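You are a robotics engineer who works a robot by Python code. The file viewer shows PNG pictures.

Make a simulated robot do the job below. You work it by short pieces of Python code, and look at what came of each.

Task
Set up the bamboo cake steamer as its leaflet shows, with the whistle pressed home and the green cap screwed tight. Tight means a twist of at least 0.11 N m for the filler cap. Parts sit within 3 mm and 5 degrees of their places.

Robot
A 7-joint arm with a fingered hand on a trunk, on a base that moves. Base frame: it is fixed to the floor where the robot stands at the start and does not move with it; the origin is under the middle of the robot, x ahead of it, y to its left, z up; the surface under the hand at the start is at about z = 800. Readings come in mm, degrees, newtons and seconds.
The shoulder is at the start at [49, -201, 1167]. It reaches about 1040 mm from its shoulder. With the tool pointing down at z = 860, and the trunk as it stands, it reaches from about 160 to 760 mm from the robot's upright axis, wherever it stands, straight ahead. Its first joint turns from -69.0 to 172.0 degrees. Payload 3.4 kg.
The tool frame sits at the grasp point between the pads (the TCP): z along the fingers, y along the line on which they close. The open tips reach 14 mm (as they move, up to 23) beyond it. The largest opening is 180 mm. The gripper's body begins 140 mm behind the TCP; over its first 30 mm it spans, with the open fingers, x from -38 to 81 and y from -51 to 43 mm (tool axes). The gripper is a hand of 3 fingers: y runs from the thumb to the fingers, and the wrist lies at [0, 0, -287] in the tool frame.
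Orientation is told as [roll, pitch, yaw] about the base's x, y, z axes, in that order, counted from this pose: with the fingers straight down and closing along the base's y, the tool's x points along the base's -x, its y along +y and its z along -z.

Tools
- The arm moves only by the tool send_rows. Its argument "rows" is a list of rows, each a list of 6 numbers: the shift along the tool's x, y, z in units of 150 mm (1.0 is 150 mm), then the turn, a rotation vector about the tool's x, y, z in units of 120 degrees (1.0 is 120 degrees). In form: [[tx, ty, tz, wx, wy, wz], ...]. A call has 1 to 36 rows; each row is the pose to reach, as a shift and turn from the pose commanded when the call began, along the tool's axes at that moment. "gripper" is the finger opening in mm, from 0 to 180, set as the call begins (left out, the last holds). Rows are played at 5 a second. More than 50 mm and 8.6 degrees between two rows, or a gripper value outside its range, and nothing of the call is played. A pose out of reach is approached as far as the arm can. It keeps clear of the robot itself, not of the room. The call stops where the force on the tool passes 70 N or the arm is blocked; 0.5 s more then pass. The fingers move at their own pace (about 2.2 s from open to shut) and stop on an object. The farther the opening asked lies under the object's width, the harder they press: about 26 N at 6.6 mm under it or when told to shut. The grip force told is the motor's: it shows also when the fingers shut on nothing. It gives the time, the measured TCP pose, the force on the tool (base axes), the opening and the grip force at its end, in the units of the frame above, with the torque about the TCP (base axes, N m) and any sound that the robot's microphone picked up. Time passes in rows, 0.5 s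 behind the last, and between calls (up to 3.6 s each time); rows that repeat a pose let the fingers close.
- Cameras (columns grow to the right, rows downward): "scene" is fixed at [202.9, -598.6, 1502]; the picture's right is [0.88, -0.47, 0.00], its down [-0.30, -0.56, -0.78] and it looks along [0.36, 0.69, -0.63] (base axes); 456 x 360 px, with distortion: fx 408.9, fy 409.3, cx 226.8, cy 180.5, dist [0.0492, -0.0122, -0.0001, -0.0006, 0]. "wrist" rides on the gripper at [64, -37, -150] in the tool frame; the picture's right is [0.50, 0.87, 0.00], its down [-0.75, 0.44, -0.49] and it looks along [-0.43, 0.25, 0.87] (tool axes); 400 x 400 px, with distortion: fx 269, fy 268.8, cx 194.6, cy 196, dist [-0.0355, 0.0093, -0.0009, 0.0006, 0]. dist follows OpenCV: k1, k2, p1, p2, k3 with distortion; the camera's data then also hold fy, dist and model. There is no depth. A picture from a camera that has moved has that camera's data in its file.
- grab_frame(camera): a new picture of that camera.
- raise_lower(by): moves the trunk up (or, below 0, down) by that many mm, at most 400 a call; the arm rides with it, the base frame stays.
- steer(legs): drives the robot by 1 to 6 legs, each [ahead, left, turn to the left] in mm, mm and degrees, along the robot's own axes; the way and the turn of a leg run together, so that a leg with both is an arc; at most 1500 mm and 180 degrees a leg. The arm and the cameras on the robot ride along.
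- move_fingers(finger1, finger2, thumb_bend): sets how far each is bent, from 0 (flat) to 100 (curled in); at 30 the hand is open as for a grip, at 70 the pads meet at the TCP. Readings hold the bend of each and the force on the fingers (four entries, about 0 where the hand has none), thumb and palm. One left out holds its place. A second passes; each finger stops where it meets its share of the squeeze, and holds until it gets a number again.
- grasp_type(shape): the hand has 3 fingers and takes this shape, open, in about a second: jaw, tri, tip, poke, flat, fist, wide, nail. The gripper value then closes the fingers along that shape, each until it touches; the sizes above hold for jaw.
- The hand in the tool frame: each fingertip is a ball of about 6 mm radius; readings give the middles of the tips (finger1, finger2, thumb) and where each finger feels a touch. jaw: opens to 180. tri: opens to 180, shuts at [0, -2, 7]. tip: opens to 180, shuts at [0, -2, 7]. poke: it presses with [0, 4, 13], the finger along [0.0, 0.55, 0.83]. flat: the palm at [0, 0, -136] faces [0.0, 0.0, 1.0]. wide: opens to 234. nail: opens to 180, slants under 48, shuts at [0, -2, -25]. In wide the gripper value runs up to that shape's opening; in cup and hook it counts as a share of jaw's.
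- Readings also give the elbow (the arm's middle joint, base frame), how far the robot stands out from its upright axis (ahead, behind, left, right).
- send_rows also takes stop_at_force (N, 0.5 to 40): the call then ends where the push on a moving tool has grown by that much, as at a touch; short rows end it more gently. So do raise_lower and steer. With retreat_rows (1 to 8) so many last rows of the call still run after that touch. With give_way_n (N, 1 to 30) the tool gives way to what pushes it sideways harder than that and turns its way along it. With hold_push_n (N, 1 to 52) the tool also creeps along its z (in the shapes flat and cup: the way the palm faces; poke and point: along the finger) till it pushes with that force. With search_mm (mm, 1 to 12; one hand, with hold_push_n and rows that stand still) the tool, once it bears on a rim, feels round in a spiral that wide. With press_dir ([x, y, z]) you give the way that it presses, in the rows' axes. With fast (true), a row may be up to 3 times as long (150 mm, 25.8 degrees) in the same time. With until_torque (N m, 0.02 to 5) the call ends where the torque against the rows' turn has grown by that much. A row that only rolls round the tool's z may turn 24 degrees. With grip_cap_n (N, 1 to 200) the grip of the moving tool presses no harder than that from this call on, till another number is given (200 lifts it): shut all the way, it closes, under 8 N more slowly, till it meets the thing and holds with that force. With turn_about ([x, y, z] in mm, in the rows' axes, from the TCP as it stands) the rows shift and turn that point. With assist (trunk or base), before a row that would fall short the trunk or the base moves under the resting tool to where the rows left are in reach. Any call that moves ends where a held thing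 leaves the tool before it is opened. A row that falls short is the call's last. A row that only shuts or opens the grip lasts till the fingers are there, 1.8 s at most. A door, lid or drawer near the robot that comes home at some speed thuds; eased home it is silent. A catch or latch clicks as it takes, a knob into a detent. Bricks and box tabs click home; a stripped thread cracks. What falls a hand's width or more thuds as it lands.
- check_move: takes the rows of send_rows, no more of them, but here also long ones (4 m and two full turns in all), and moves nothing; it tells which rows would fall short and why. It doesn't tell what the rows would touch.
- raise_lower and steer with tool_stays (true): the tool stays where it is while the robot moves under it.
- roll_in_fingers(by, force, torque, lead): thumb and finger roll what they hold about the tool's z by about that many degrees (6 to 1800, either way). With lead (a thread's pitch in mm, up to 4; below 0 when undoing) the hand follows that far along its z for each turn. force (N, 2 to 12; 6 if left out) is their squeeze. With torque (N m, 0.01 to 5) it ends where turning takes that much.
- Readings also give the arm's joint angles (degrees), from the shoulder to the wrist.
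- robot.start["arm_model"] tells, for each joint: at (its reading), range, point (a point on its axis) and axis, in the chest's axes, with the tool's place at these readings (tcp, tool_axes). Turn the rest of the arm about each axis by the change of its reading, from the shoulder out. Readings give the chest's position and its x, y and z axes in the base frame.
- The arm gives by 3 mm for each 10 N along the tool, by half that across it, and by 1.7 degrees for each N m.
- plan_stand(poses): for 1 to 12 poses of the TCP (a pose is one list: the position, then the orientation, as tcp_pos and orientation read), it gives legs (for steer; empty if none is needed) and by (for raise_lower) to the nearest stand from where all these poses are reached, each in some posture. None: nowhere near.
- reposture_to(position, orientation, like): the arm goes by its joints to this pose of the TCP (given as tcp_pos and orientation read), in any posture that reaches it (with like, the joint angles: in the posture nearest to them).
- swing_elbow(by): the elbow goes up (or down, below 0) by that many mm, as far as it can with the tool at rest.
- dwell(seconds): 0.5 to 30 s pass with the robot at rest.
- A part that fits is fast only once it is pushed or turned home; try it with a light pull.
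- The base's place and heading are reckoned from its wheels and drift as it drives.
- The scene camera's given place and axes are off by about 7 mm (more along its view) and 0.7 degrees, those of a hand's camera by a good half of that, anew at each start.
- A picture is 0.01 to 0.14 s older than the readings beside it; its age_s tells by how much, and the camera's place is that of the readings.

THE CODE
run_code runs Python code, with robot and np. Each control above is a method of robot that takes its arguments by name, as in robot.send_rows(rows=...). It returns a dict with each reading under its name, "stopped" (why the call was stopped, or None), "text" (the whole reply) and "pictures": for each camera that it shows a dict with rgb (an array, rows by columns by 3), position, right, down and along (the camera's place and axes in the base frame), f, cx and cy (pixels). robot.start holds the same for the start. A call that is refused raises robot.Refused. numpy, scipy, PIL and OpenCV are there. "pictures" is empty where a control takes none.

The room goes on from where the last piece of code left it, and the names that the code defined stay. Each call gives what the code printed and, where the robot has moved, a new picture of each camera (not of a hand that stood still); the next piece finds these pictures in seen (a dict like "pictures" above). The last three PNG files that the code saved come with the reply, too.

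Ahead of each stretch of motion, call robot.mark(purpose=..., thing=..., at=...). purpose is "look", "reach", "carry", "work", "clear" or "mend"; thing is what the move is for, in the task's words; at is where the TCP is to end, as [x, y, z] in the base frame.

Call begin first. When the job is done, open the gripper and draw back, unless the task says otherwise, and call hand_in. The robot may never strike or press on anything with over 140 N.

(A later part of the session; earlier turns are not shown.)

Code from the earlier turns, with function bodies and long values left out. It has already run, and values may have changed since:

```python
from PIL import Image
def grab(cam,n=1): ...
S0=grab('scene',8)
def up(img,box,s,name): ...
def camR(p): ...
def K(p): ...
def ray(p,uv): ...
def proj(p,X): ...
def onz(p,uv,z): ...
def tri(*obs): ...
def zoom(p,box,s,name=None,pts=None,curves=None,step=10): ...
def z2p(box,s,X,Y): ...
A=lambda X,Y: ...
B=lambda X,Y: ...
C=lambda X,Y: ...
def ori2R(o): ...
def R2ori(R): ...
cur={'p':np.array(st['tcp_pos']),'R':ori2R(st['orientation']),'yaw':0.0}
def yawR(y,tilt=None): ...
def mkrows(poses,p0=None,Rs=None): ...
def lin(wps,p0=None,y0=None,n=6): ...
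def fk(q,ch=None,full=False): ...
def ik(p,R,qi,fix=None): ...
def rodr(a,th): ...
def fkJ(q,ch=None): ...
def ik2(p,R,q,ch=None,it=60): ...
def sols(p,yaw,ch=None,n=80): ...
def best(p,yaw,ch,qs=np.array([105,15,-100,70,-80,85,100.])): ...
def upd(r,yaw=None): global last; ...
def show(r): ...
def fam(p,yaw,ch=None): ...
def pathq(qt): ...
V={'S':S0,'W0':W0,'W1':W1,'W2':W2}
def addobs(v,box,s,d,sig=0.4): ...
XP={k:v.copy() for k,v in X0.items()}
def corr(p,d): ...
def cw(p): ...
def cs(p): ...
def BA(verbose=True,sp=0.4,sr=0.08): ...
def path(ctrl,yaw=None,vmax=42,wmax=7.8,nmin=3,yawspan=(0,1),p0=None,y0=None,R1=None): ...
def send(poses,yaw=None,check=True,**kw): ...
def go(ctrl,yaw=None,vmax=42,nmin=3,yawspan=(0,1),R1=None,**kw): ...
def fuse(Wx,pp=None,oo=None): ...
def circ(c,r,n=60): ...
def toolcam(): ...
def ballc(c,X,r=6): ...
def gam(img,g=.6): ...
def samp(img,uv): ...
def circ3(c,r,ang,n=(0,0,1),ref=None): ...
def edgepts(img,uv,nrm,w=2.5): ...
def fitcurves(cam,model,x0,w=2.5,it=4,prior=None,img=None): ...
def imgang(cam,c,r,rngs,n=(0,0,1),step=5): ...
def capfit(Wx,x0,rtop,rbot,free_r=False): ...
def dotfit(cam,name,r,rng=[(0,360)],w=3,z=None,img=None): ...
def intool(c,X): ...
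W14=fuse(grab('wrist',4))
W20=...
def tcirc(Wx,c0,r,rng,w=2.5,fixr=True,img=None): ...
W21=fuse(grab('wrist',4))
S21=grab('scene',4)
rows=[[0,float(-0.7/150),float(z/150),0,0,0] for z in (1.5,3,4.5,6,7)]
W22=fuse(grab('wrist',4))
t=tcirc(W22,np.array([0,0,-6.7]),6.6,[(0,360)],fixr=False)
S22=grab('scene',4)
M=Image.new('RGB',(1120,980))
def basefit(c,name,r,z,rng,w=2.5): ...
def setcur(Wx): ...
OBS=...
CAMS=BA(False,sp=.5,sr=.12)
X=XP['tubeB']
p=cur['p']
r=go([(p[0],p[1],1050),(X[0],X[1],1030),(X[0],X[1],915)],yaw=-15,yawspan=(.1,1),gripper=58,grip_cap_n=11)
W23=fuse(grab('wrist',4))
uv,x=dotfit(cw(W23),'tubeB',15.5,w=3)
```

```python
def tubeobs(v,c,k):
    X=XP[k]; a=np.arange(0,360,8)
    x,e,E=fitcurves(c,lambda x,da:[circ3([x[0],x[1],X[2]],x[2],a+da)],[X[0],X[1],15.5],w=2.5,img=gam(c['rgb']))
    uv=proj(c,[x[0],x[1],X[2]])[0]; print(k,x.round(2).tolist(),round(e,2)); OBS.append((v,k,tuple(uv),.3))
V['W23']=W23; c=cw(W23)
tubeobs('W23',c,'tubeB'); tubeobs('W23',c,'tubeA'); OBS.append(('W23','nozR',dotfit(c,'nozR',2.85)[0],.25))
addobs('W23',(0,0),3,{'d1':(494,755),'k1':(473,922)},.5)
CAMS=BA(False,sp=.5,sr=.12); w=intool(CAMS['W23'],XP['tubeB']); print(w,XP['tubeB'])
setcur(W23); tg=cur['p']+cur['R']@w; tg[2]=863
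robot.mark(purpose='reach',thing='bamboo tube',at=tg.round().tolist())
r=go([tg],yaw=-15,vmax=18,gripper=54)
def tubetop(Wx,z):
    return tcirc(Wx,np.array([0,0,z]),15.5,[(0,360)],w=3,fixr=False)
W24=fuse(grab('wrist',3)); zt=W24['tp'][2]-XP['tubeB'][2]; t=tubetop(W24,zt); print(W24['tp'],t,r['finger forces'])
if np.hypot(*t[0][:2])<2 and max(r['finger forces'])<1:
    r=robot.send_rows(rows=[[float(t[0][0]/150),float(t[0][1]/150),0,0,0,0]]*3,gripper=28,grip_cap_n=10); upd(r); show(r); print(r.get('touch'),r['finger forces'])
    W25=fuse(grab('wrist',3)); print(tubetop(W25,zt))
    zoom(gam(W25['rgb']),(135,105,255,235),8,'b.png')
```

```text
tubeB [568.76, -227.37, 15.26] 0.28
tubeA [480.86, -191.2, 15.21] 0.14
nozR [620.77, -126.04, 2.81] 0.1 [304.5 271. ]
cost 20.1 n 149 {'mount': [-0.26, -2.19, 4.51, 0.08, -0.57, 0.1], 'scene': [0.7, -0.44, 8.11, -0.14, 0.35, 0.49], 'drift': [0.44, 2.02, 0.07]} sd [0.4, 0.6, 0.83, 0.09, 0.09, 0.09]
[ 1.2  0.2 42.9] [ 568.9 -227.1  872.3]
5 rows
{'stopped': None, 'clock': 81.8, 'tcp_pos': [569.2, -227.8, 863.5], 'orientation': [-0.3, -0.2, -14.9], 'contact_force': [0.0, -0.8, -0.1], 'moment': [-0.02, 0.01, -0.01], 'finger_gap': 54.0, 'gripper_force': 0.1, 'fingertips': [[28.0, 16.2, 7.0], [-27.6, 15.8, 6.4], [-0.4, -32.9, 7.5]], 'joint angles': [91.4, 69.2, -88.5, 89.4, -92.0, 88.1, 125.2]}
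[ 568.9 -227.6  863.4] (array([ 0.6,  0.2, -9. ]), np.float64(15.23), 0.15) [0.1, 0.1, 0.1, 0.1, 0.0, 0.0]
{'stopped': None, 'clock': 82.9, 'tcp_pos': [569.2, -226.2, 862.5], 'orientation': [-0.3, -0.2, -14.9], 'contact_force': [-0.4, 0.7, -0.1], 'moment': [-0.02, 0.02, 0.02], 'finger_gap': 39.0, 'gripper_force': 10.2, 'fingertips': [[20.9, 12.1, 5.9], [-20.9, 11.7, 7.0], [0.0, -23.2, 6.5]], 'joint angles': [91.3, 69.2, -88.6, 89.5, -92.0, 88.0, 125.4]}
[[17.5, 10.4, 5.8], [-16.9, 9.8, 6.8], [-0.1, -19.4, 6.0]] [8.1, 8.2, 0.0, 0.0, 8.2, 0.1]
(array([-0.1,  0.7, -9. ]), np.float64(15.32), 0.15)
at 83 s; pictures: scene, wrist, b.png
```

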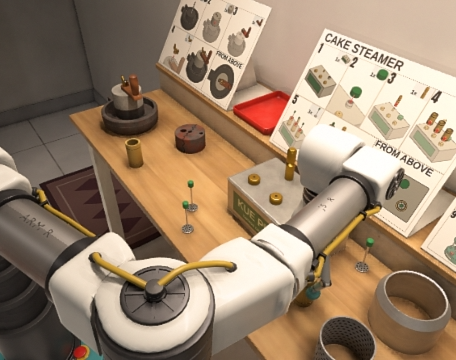

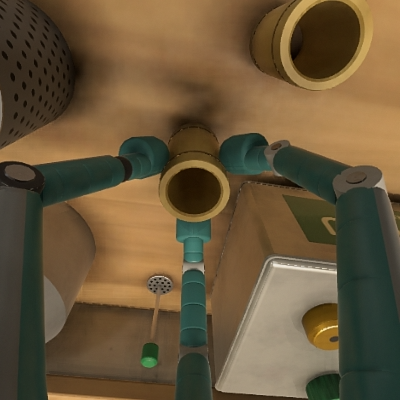

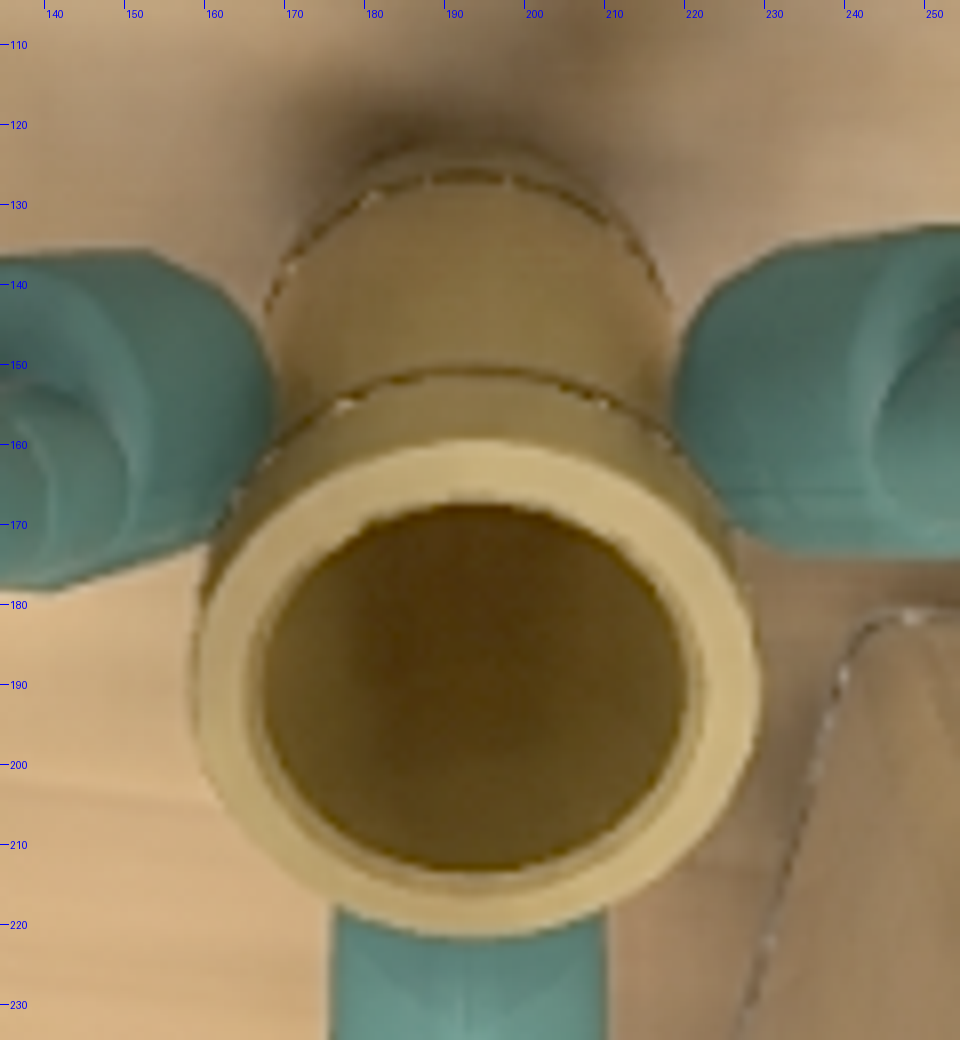

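```python
ub=np.array([np.cos(np.radians(6.3)),np.sin(np.radians(6.3))]); vb=np.array([-ub[1],ub[0]])
def boxdist(xy):
    d=np.array(xy)-XP['nozM'][:2]; a,b=d@ub,d@vb
    return np.hypot(max(-43-a,a-105,0),max(abs(b)-131,0))
def clear(ps,below,rad,obst):
    """least clearance of a hanging cylinder (bottom 'below' under the TCP) from the box and upright cylinders (xy,r,top)"""
    P=np.array([cur['p']]+[p for p,_ in ps]); D=np.concatenate([np.linspace(P[i],P[i+1],6) for i in range(len(P)-1)]); out={}
    out['box']=min(np.hypot(max(boxdist(p[:2])-rad,0),max(p[2]-below-899,0)) for p in D)
    for k,(xy,rr,top) in obst.items(): out[k]=min(np.hypot(max(np.linalg.norm(p[:2]-xy[:2])-rad-rr,0),max(p[2]-below-top,0)) for p in D)
    return {k:round(float(v)) for k,v in out.items() if v<60}
OB={'cap':(XP['neck'],18,918),'whis':(XP['spig'],10.5,980),'nozR':(XP['nozR'],14.5,913),'nozM':(XP['nozM'],14.5,913),'nozL':(XP['nozL'],14.5,913),
    'tA':(XP['tubeA'],20,873),'tC':(XP['tubeC'],20,873),'k1':(XP['k1'],8,886),'k2':(XP['k2'],8,886),'k3':(XP['k3'],8,886)}
cur['p']=(W24['tp']+W25['tp'])/2+[-.3,.2,0]; cur['R']=W25['tR']; HB=cur['p'][2]-800; print(HB)
p=cur['p']; X=XP['nozR']; ctrl=[(p[0],p[1],950),(p[0],p[1],1015),(X[0],X[1],1020),(X[0],X[1],1001)]
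print(clear(path(ctrl,5,36),HB,20,OB))
robot.mark(purpose='carry',thing='bamboo tube',at=[round(X[0]),round(X[1]),1001])
r=go(ctrl,yaw=5,vmax=36,yawspan=(.3,1))
W26=fuse(grab('wrist',4)); print(W26['tp'],R2ori(W26['tR']))
zoom(W26,(0,0,400,400),3,'a.png',pts=proj(cw(W26),np.array(list(XP.values()))),step=20)
zoom(gam(W26['rgb']),(135,100,255,230),8,'b.png')
```

```text
62.771396555296405
{'box': 28, 'cap': 50, 'nozR': 25, 'nozM': 52, 'tA': 55}
10 rows
{'stopped': None, 'clock': 85.4, 'tcp_pos': [621.0, -127.8, 1001.3], 'orientation': [0.4, -0.2, 5.0], 'contact_force': [-1.0, 0.2, -0.1], 'moment': [-0.02, 0.02, -0.01], 'finger_gap': 38.9, 'gripper_force': 9.7, 'fingertips': [[20.9, 12.1, 5.9], [-20.9, 11.7, 7.0], [0.0, -23.2, 6.5]], 'joint angles': [100.8, 53.5, -83.0, 81.3, -88.1, 102.2, 113.4]}
[ 621.4 -126.2 1001.3] [ 0.5 -0.1  5. ]
at 85 s; pictures: scene, wrist, a.png, b.png
```

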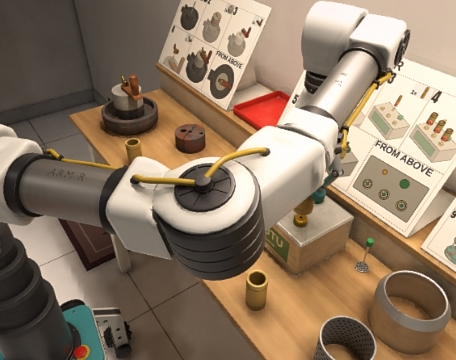

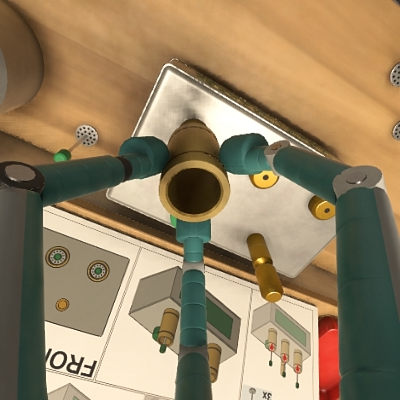

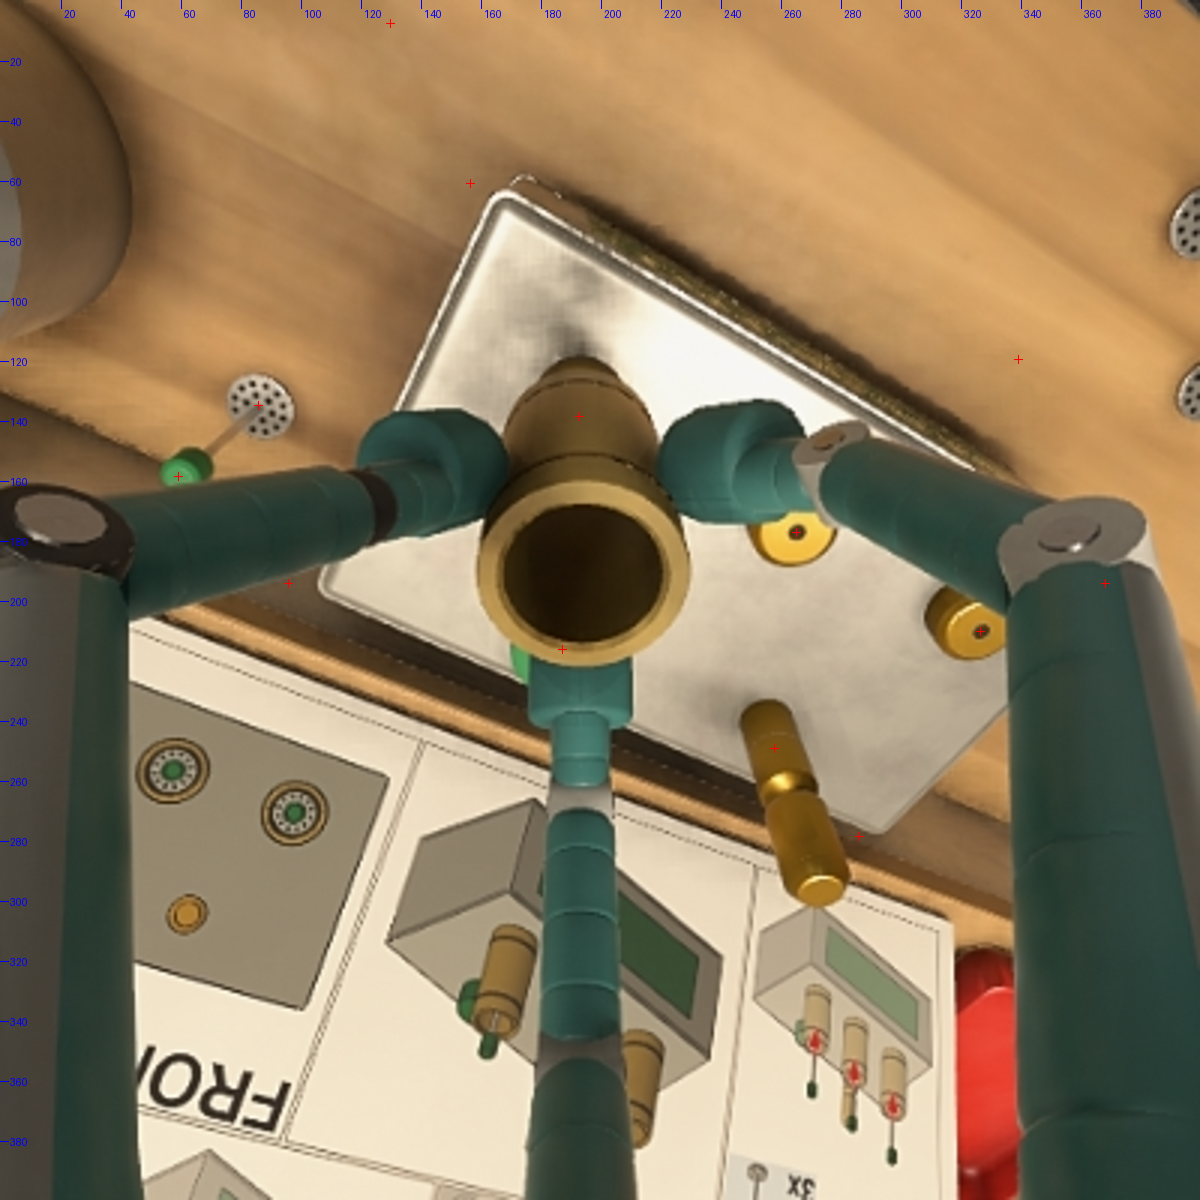

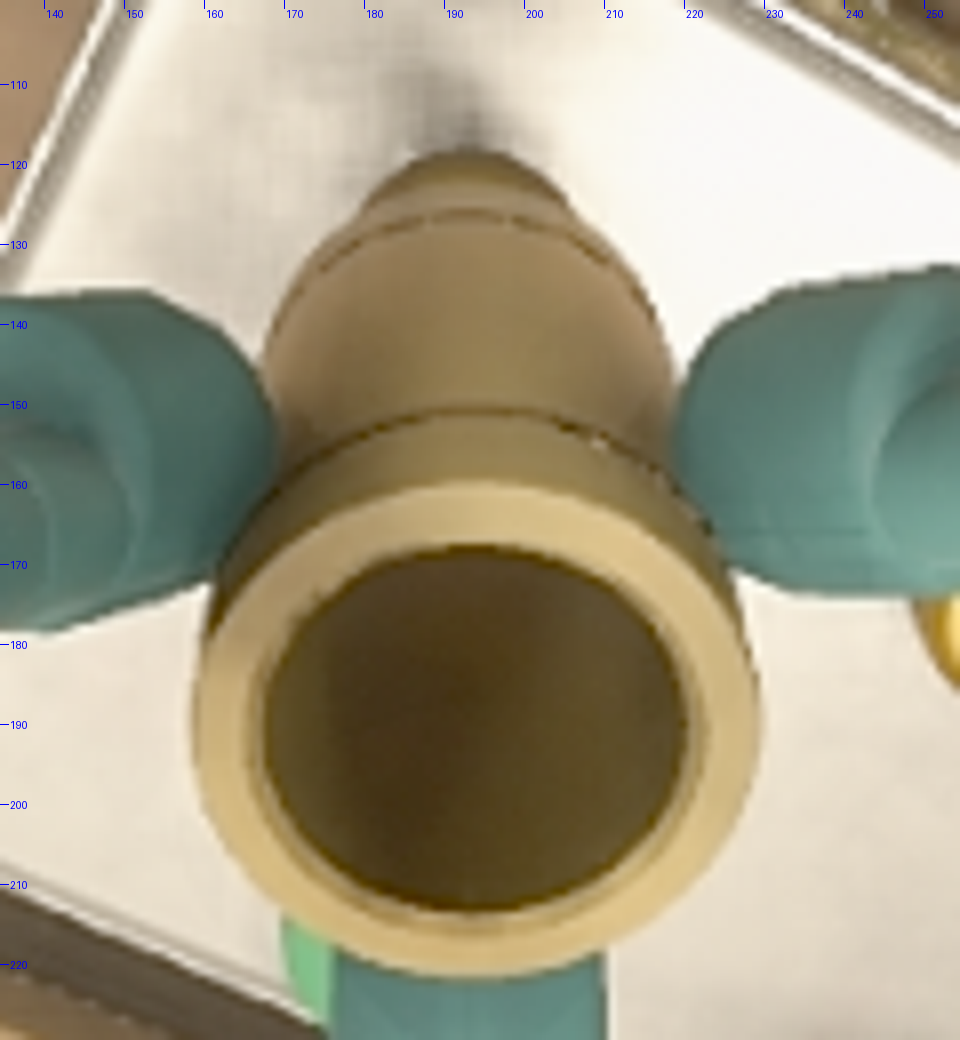

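```python
def tubebot(Wx,hb,rng=[(-172,-125),(-55,-8)]):
    return tcirc(Wx,np.array([0,0,hb]),20,rng,w=2.5,fixr=True,img=Wx['rgb'])
def nozbase(c,k,rng=[(-135,-45)]):
    X=np.r_[XP[k][:2],898.8]; a=imgang(c,X,14.5,rng,step=3)
    x,e,E=fitcurves(c,lambda x,da:[circ3([x[0],x[1],X[2]],14.5,a+da)],X[:2],w=2,img=c['rgb']); return x,round(e,2)
V['W26']=W26; c=cw(W26)
for k in('nozM','nozL'): OBS.append(('W26',k,dotfit(c,k,2.85)[0],.2))
addobs('W26',(0,0),3,{'d1':(261,406)},.5)
CAMS=BA(False,sp=.5,sr=.12); c=CAMS['W26']; tc=toolcam()
b=tubebot(W26,HB); t=tubetop(W26,-9.3); s=intool(c,XP['nozR']); nb=nozbase(c,'nozR')
print('bottom',b,'top',t,'nozzle',s,'base fit',nb,XP['nozR'])
zoom(gam(W26['rgb']),(160,105,226,160),15,'b.png',curves=[proj(tc,circ(b[0],20)),proj(c,circ(np.r_[XP['nozR'][:2],898.8],14.5))])
```

```text
nozM [612.3, -46.2, 2.74] 0.08 [265.2 177. ]
nozL [603.36, 33.39, 2.77] 0.13 [326.7 210.1]
cost 20.8 n 155 {'mount': [-0.21, -2.1, 4.49, 0.06, -0.55, 0.11], 'scene': [0.86, -0.45, 8.29, -0.14, 0.36, 0.49], 'drift': [0.49, 2.03, 0.08]} sd [0.39, 0.6, 0.83, 0.09, 0.09, 0.09]
bottom (array([ 0.9, -0.6, 62.8]), np.float64(20.01), 0.33) top (array([-0. ,  0.7, -9.3]), np.float64(15.27), 0.18) nozzle [ 0.5  0.1 88.7] base fit (array([ 621. , -125.7]), 0.15) [ 621.1 -125.6  912.8]
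at 85 s; pictures: b.png
```

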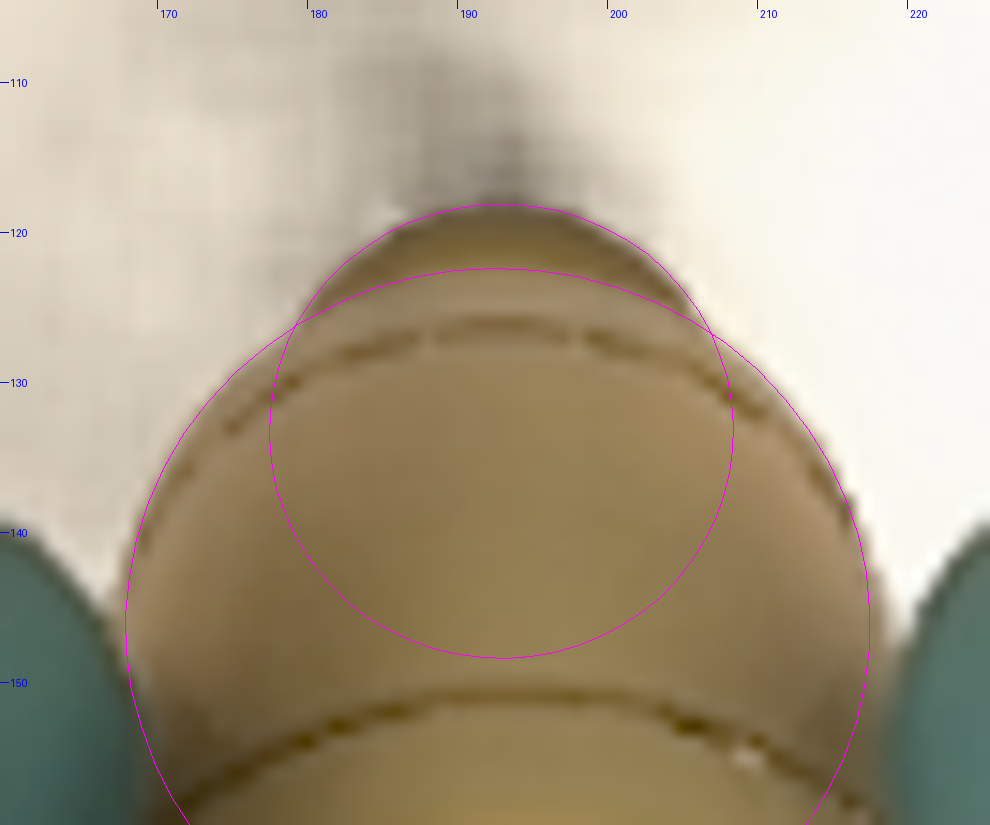

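```python
def place(Wx,s,b,zs,thing,force=4):
    setcur(Wx); tg=cur['p']+cur['R']@(s-b); print('aim',tg)
    robot.mark(purpose='carry',thing=thing,at=[round(tg[0]),round(tg[1]),round(zs[-1]+3)])
    r=send([(np.r_[tg[:2],z],cur['R']) for z in zs],cur['yaw'],stop_at_force=force); print(r['text']); return r
r=place(W26,s,np.array([.6,-.4,HB]),(995,988,982,977,973,969,965,962,959.5,957),'bamboo tube')
W27=fuse(grab('wrist',4)); print(W27['tp'],R2ori(W27['tR']),'bottom z',W27['tp'][2]-HB,tubetop(W27,-9.3),tubebot(W27,HB,[(-172,-8)]))
zoom(gam(W27['rgb']),(135,100,255,230),8,'b.png')
```

```text
aim [ 621.5 -125.5  975.4]
clock: 88.3
tcp_pos: [621.2, -125.4, 960.8]
orientation: [0.5, -0.2, 5.0]
contact_force: [0.0, 1.4, 1.9]
moment: [-0.04, -0.03, -0.02]
finger_gap: 37.2
gripper_force: 9.9
shape: jaw
bend: [62.0, 62.0, 62.0]
finger forces: [8.8, 9.2, 0.0, 0.1, 8.1, 0.0]
fingertips: [[19.8, 11.6, 6.3], [-20.7, 11.7, 6.8], [0.5, -22.0, 6.7]]
touch: [[16.8, 10.5, 5.9], [-17.0, 10.7, 7.1], [0.1, -18.8, 6.1]]
joint angles: [97.2, 54.4, -83.5, 82.7, -89.5, 98.4, 113.6]
elbow: [326.6, -321.7, 1199.3]
joints allow a turn about the tool's z of: [60.0, -280.0]
trunk travel left (down, up): [-292.0, 251.0]
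robot x, y, heading: [32.5, 173.3, 0.1]
stands out: [670.0, 275.0, 264.0, 574.0]
chest position: [57.8, 168.5, 1184.5]
chest axes: [[0.9966, 0.0028, -0.0828], [-0.0024, 1.0, 0.0048], [0.0828, -0.0046, 0.9966]]
stopped in row 10: the force on the tool changed by as much as was asked; the commanded pose now lies on the row's line, as far along as the tool got
[ 621.5 -125.5  961.6] [ 0.5 -0.2  5. ] bottom z 898.8024332880977 (array([ 0.1,  0.8, -9.3]), np.float64(15.35), 0.3) (array([ 1. ,  0.1, 62.8]), np.float64(20.01), 0.29)
at 88 s; pictures: scene, wrist, b.png
```

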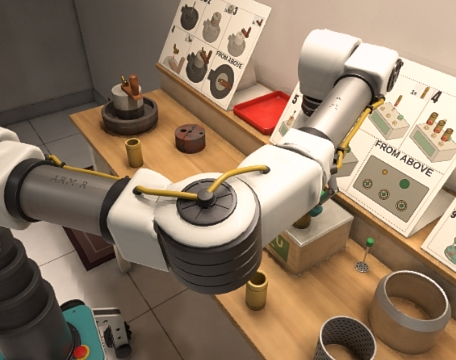

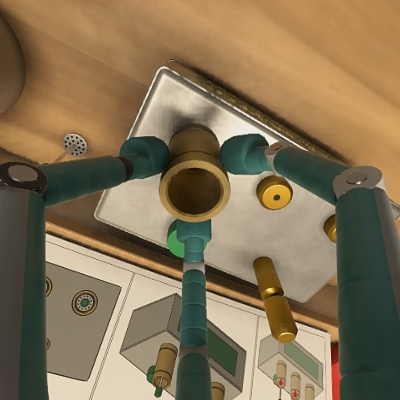

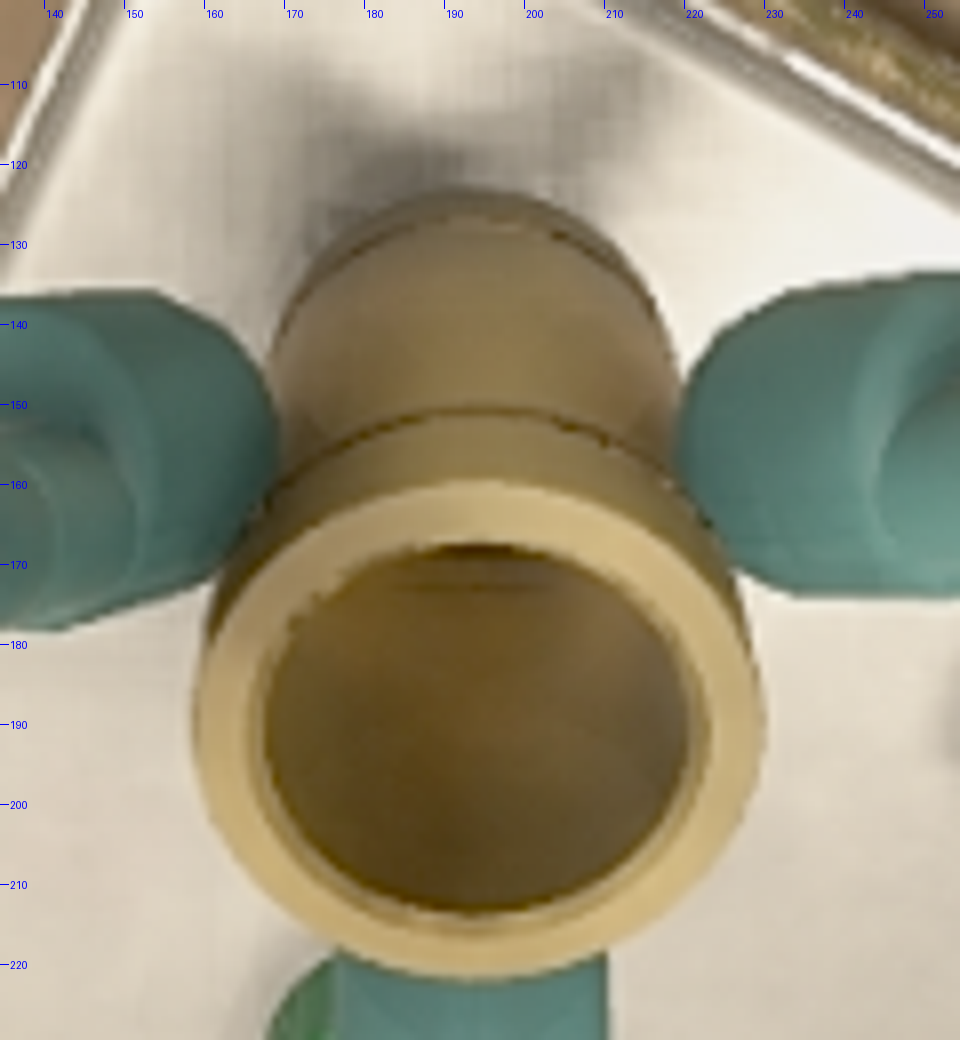

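```python
print('sieve edge',onz(CAMS['W23'],(97,62),800),onz(CAMS['W23'],(55,80),890))
def release(thing,g):
    robot.mark(purpose='clear',thing=thing,at=cur['p'].round().tolist())
    r=robot.send_rows(rows=[[0,0,0,0,0,0]],gripper=g); upd(r); print('gap',r['finger_gap'],r['finger forces'],r['contact_force']); return r
OB['nozR']=(XP['nozR'],20,971.5)
r=release('bamboo tube',56); cur['p']=(cur['p']+W27['tp'])/2
X=XP['tubeA']; p=cur['p']
robot.mark(purpose='reach',thing='bamboo tube',at=[round(X[0]),round(X[1]),912])
ctrl=[(p[0],p[1],1040),(X[0],X[1],1020),(X[0],X[1],912)]
ps=path(ctrl,30); print([ (round(float(np.linalg.norm(q[:2]-p[:2]))),round(q[2])) for q,_ in ps])
r=go(ctrl,yaw=30,yawspan=(.1,1))
W28=fuse(grab('wrist',4)); print(W28['tp'],R2ori(W28['tR']))
V['W28']=W28; tubeobs('W28',cw(W28),'tubeA'); w=intool(cw(W28),np.r_[onz(cw(W28),OBS[-1][2],XP['tubeA'][2])]); print(w)
zoom(W28,(0,0,400,400),3,'a.png',pts=proj(cw(W28),np.array(list(XP.values()))),step=20)
```

```text
sieve edge [ 533.2 -323.8  800. ] [ 537.4 -320.7  890. ]
gap 56.5 [0.0, 0.0, 0.1, 0.1, 0.0, 0.0] [0.7, 0.2, -0.2]
[(0, 970), (4, 992), (22, 1020), (57, 1031), (94, 1027), (126, 1008), (145, 976), (153, 943), (155, 921), (155, 912)]
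10 rows
{'stopped': None, 'clock': 92.0, 'tcp_pos': [481.4, -191.1, 913.8], 'orientation': [-0.3, 0.3, 30.1], 'contact_force': [0.1, 0.6, 0.5], 'moment': [-0.03, 0.01, 0.03], 'finger_gap': 56.7, 'gripper_force': 0.1, 'fingertips': [[30.2, 17.5, 8.0], [-28.3, 17.3, 7.4], [0.3, -33.6, 6.9]], 'joint angles': [90.4, 77.1, -82.0, 108.0, -90.2, 94.4, 91.0]}
[ 481.2 -191.1  913.2] [-0.2  0.4 30.1]
tubeA [481.09, -191.19, 15.28] 0.24
[-0.1  0.1 40.8]
at 92 s; pictures: scene, wrist, a.png
```

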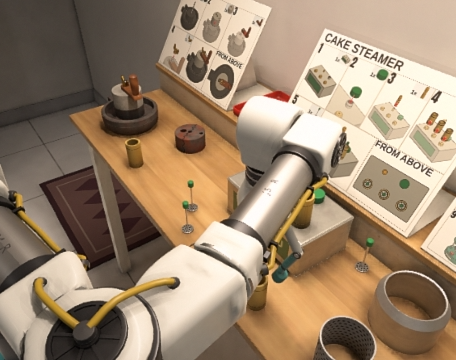

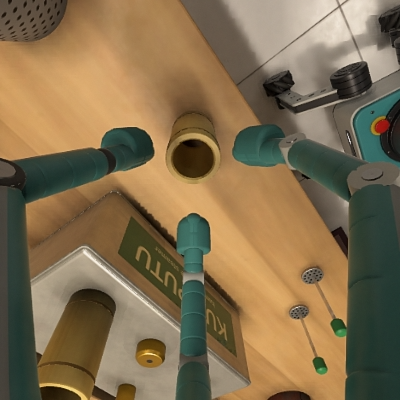

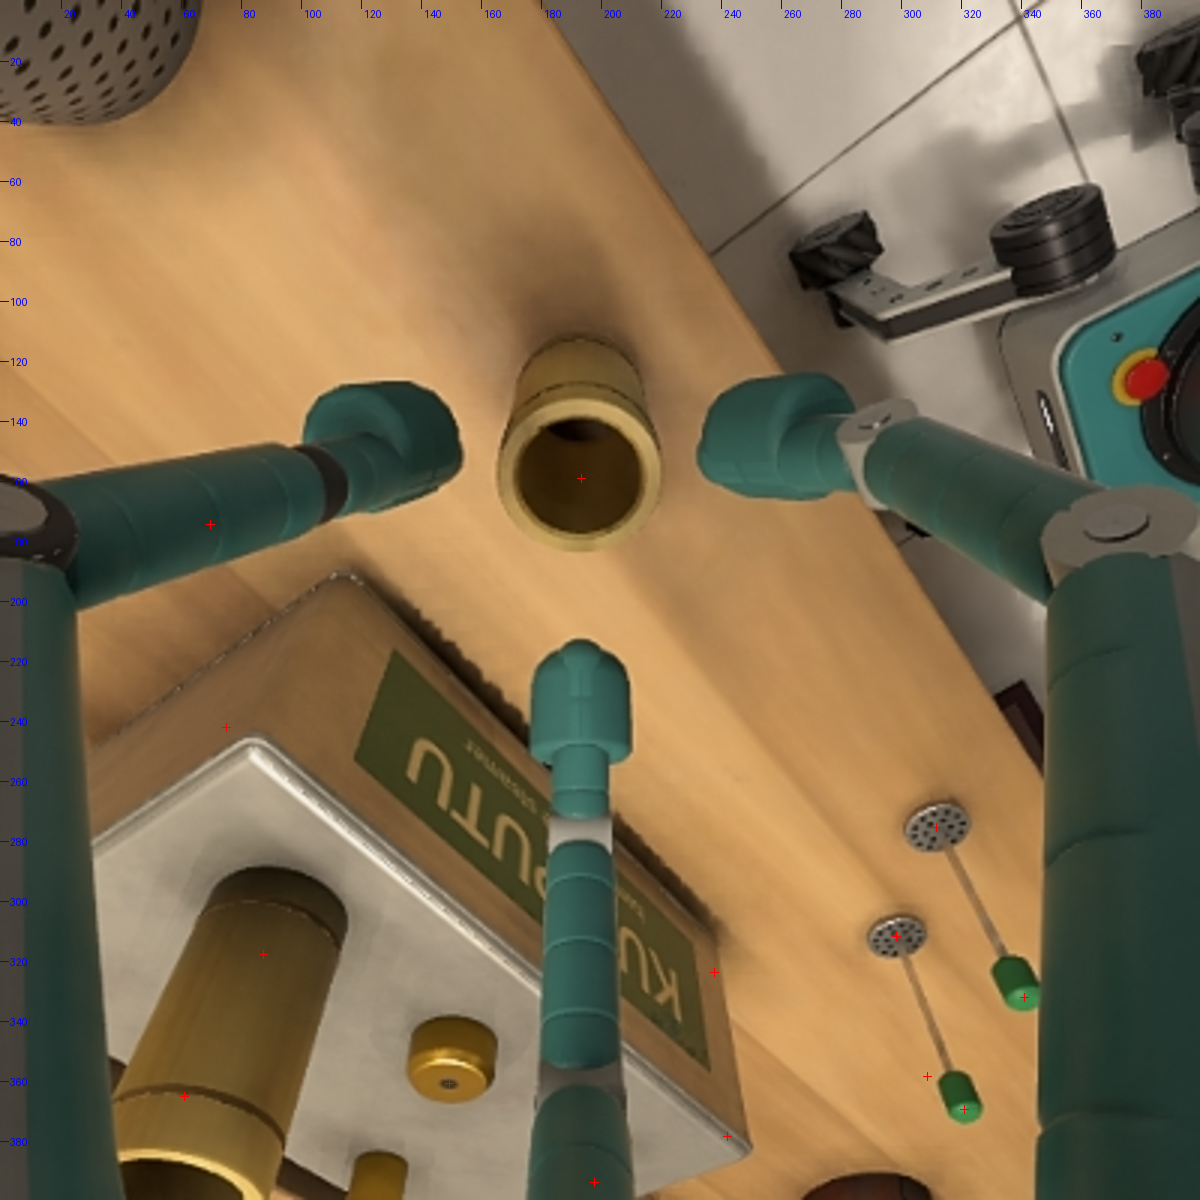

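```python
def picktube(Wx,w,k,yaw):
    global HB
    setcur(Wx); tg=cur['p']+cur['R']@w; tg[2]=863
    robot.mark(purpose='reach',thing='bamboo tube',at=tg.round().tolist())
    r=go([tg],yaw=yaw,vmax=18)
    Wa=fuse(grab('wrist',3)); zt=Wa['tp'][2]-872.3; t=tubetop(Wa,zt); print(Wa['tp'],t,r['finger forces'])
    if not(np.hypot(*t[0][:2])<2.5 and max(r['finger forces'])<1): return None
    r=robot.send_rows(rows=[[float(t[0][0]/150),float((t[0][1]-.4)/150),0,0,0,0]]*3,gripper=28,grip_cap_n=10); upd(r); show(r); print(r.get('touch'),r['finger forces'])
    Wb=fuse(grab('wrist',3)); print(tubetop(Wb,zt))
    if not(r['gripper_force']>6 and 34<r['finger_gap']<43): return None
    setcur(Wb); cur['p'][2]=(Wa['tp'][2]+Wb['tp'][2])/2; HB=cur['p'][2]-800; return Wb
Wb=picktube(W28,w,'tubeA',32)
if Wb is not None:
    OB.pop('tA'); p=cur['p']; X=XP['nozM']
    ctrl=[(p[0],p[1]+5,960),(p[0]+40,X[1]-15,1020),(X[0],X[1],1020),(X[0],X[1],1001)]
    cl=clear(path(ctrl,66,38),HB,20,OB); print(cl)
    if min(cl.values())>=20:
        robot.mark(purpose='carry',thing='bamboo tube',at=[round(X[0]),round(X[1]),1001])
        r=go(ctrl,yaw=66,vmax=38,yawspan=(.1,1))
        W29=fuse(grab('wrist',4)); print(W29['tp'],R2ori(W29['tR']))
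        zoom(W29,(0,0,400,400),3,'a.png',pts=proj(cw(W29),np.array(list(XP.values()))),step=20)
        c=cw(W29); b=tubebot(W29,HB); nb=nozbase(c,'nozM'); print('bottom',b,tubetop(W29,HB-72.3),'nozzle',intool(c,XP['nozM']),intool(c,np.r_[nb[0],912.8]),nb)
        zoom(gam(W29['rgb']),(160,105,226,160),12,'b.png',curves=[proj(tc,circ(b[0],20)),proj(c,circ(np.r_[nb[0],898.8],14.5))])
```

```text
4 rows
{'stopped': None, 'clock': 93.3, 'tcp_pos': [480.3, -191.8, 862.6], 'orientation': [0.0, 0.1, 31.7], 'contact_force': [0.5, 0.3, -0.2], 'moment': [0.02, 0.02, 0.03], 'finger_gap': 56.7, 'gripper_force': 0.2, 'fingertips': [[30.2, 17.5, 8.0], [-28.3, 17.3, 7.4], [0.3, -33.6, 6.9]], 'joint angles': [89.1, 77.5, -87.9, 108.1, -92.6, 87.3, 89.0]}
[ 479.9 -191.   861.9] (array([  0.9,  -0.9, -10.4]), np.float64(15.13), 0.31) [0.0, 0.0, 0.1, 0.0, 0.0, 0.0]
{'stopped': None, 'clock': 94.4, 'tcp_pos': [481.8, -193.0, 864.1], 'orientation': [-0.1, 0.0, 31.8], 'contact_force': [-0.2, 0.6, 0.4], 'moment': [0.02, 0.02, -0.02], 'finger_gap': 39.5, 'gripper_force': 9.7, 'fingertips': [[20.0, 11.6, 6.7], [-21.0, 13.5, 6.3], [-0.1, -24.0, 5.8]], 'joint angles': [89.1, 77.7, -87.9, 108.0, -92.6, 87.2, 88.6]}
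[[16.6, 9.2, 6.3], [-16.9, 11.4, 5.3], [0.0, -20.0, 5.9]] [8.4, 8.1, 0.0, 0.0, 8.7, 0.0]
(array([  0.4,  -0.6, -10.4]), np.float64(15.17), 0.35)
{'box': 39, 'cap': 54, 'whis': 58, 'nozR': 40, 'nozM': 25, 'nozL': 52}
11 rows
{'stopped': None, 'clock': 97.2, 'tcp_pos': [610.9, -46.3, 1003.4], 'orientation': [0.1, -0.1, 66.1], 'contact_force': [-0.4, -0.4, 0.1], 'moment': [0.0, 0.02, -0.02], 'finger_gap': 38.2, 'gripper_force': 9.6, 'fingertips': [[20.0, 11.1, 7.2], [-21.0, 12.8, 6.6], [0.1, -25.6, 6.6]], 'joint angles': [100.0, 46.9, -81.4, 85.4, -87.5, 102.7, 63.0]}
[ 610.7  -46.  1002.5] [ 0.1 -0.  66.1]
bottom (array([ 0.2, -1. , 62.9]), np.float64(20.0), 0.32) (array([-0.1, -1.1, -9.4]), np.float64(15.25), 0.2) nozzle [-0.3 -1.8 89.7] [ 0.1 -1.3 89.7] (array([611.7, -46.5]), 0.1)
at 97 s; pictures: scene, wrist, a.png, b.png
```

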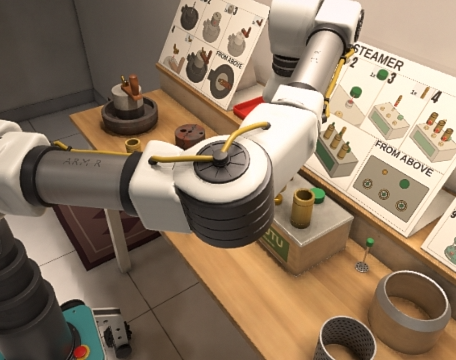

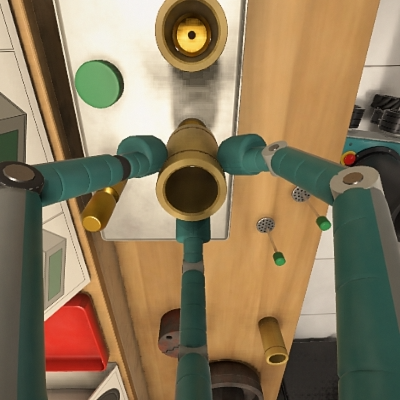

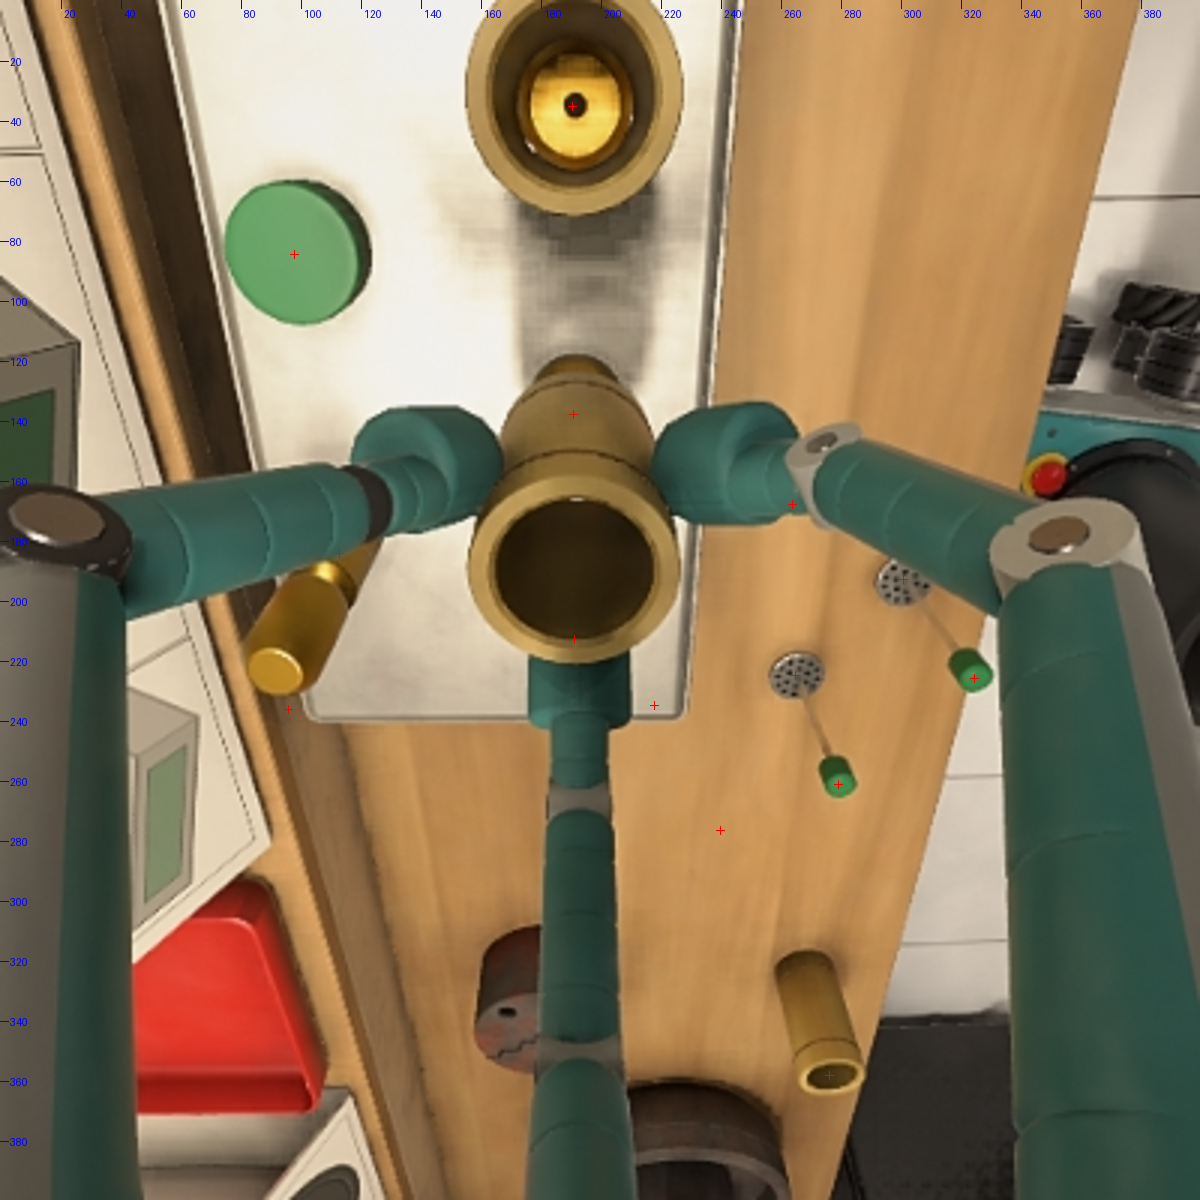

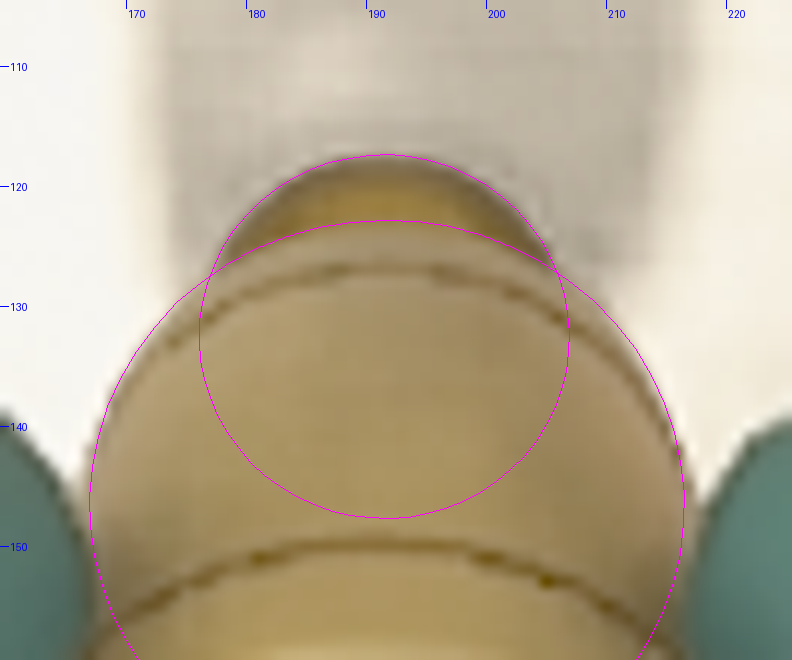

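```python
r=place(W29,np.array([0.1,-1.3,89.7]),np.array([0,-.9,HB]),(996,989,982,977,973,969,965,962,959.5,957),'bamboo tube')
W30=fuse(grab('wrist',4)); print(W30['tp'],R2ori(W30['tR']),'bottom z',W30['tp'][2]-HB,tubetop(W30,HB-72.3),tubebot(W30,HB,[(-172,-8)]))
V['W29']=W29; OBS.append(('W29','nozR',dotfit(cw(W29),'nozR',2.85)[0],.2)); tubeobs('W29',cw(W29),'tubeC')
addobs('W29',(0,0),3,{'d3':(797,675),'k3':(841,784),'d2':(904,581),'k2':(975,677)},.5)
CAMS=BA(False,sp=.5,sr=.12); tc=toolcam(); print(XP['tubeC'])
```

```text
aim [611.  -46.2 975.7]
clock: 100.0
tcp_pos: [612.5, -45.9, 962.4]
orientation: [0.1, -0.1, 66.1]
contact_force: [-0.8, 0.9, 1.3]
moment: [0.02, -0.01, -0.03]
finger_gap: 38.5
gripper_force: 9.6
shape: jaw
bend: [63.0, 62.0, 61.0]
finger forces: [9.4, 9.1, 0.0, 0.0, 8.5, 0.0]
fingertips: [[19.7, 10.4, 6.1], [-21.0, 12.8, 6.6], [-0.5, -23.4, 7.6]]
touch: [[16.8, 7.9, 5.7], [-17.1, 10.9, 6.2], [-0.1, -21.1, 7.1]]
joint angles: [96.2, 47.7, -82.7, 86.5, -89.5, 98.6, 63.0]
elbow: [356.8, -289.2, 1197.9]
joints allow a turn about the tool's z of: [110.0, -230.0]
trunk travel left (down, up): [-294.0, 248.0]
robot x, y, heading: [32.5, 173.3, 0.1]
stands out: [673.0, 275.0, 264.0, 546.0]
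chest position: [57.4, 168.8, 1187.0]
chest axes: [[0.9967, 0.0027, -0.0807], [-0.0024, 1.0, 0.0043], [0.0807, -0.0041, 0.9967]]
stopped in row 10: the force on the tool changed by as much as was asked; the commanded pose now lies on the row's line, as far along as the tool got
[612.  -45.7 962. ] [ 0.2 -0.1 66.1] bottom z 899.0118073754218 (array([-0.3, -0.8, -9.4]), np.float64(15.37), 0.27) (array([ 0.1, -1.1, 62.9]), np.float64(20.01), 0.29)
nozR [620.45, -125.92, 2.83] 0.14 [191.3  34.7]
tubeC [409.64, 362.5, 14.93] 0.2
cost 23.1 n 169 {'mount': [-0.3, -1.78, 4.36, 0.0, -0.56, 0.12], 'scene': [1.48, -1.02, 8.27, -0.11, 0.4, 0.49], 'drift': [0.66, 1.85, 0.09]} sd [0.38, 0.55, 0.81, 0.08, 0.08, 0.08]
[411.4 360.2 873. ]
at 100 s; pictures: scene, wrist
```

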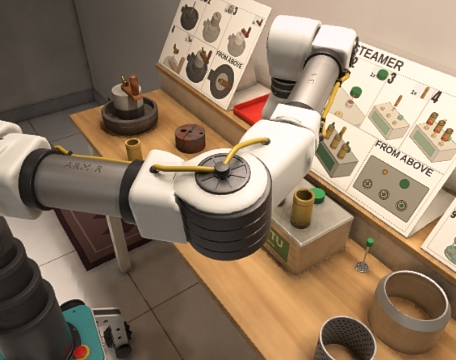

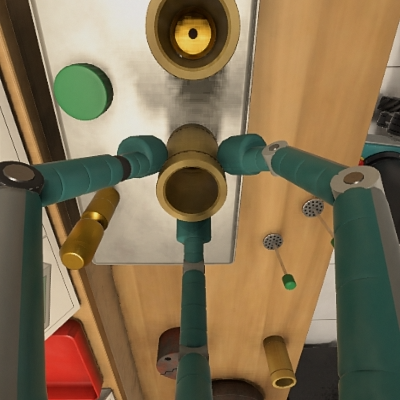

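```python
sc=cs(S0); print('mill near rim',onz(sc,(131,134),800),onz(sc,(158,120),800),'stone',onz(sc,(190,147),800))
OB['nozM']=(XP['nozM'],20,971.5)
r=release('bamboo tube',56); cur['p']=(cur['p']+W30['tp'])/2
X=XP['tubeC']; p=cur['p']
ctrl=[(p[0],p[1],1020),(p[0]-50,p[1]+90,1030),(X[0],X[1],990),(X[0],X[1],912)]
ps=path(ctrl,66); print([ (round(float(np.linalg.norm(q[:2]-p[:2]))),round(q[2])) for q,_ in ps])
robot.mark(purpose='reach',thing='bamboo tube',at=[round(X[0]),round(X[1]),912])
r=go(ctrl,yaw=66,vmax=46)
W31=fuse(grab('wrist',4)); print(W31['tp'],R2ori(W31['tR']))
V['W31']=W31; tubeobs('W31',cw(W31),'tubeC'); w=intool(cw(W31),np.r_[onz(cw(W31),OBS[-1][2],872.3)]); print(w)
zoom(W31,(0,0,400,400),3,'a.png',pts=proj(cw(W31),np.array(list(XP.values()))),step=20)
```

```text
mill near rim [445.2 515.  800. ] [549.9 557.5 800. ] stone [581.  364.6 800. ]
gap 56.5 [0.0, 0.1, 0.0, 0.0, 0.1, 0.1] [0.3, -0.2, -0.1]
[(0, 972), (5, 994), (30, 1020), (69, 1026), (109, 1025), (149, 1023), (188, 1019), (228, 1015), (267, 1011), (307, 1006), (346, 999), (384, 987), (420, 969), (445, 943), (452, 922), (453, 912)]
15 rows
{'stopped': None, 'clock': 105.3, 'tcp_pos': [410.5, 360.2, 913.7], 'orientation': [0.1, -0.1, 66.0], 'contact_force': [0.0, -0.9, -0.9], 'moment': [0.01, -0.01, -0.01], 'finger_gap': 57.1, 'gripper_force': 0.0, 'fingertips': [[29.0, 16.6, 7.2], [-29.2, 17.5, 6.6], [-0.3, -34.0, 6.8]], 'joint angles': [95.2, -0.2, -88.4, 92.5, -89.4, 91.5, 116.8]}
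[410.4 360.  912.4] [ 0.1 -0.1 66. ]
tubeC [410.4, 359.48, 15.47] 0.62
[ 0.3 -0.2 40.1]
at 105 s; pictures: scene, wrist, a.png
```

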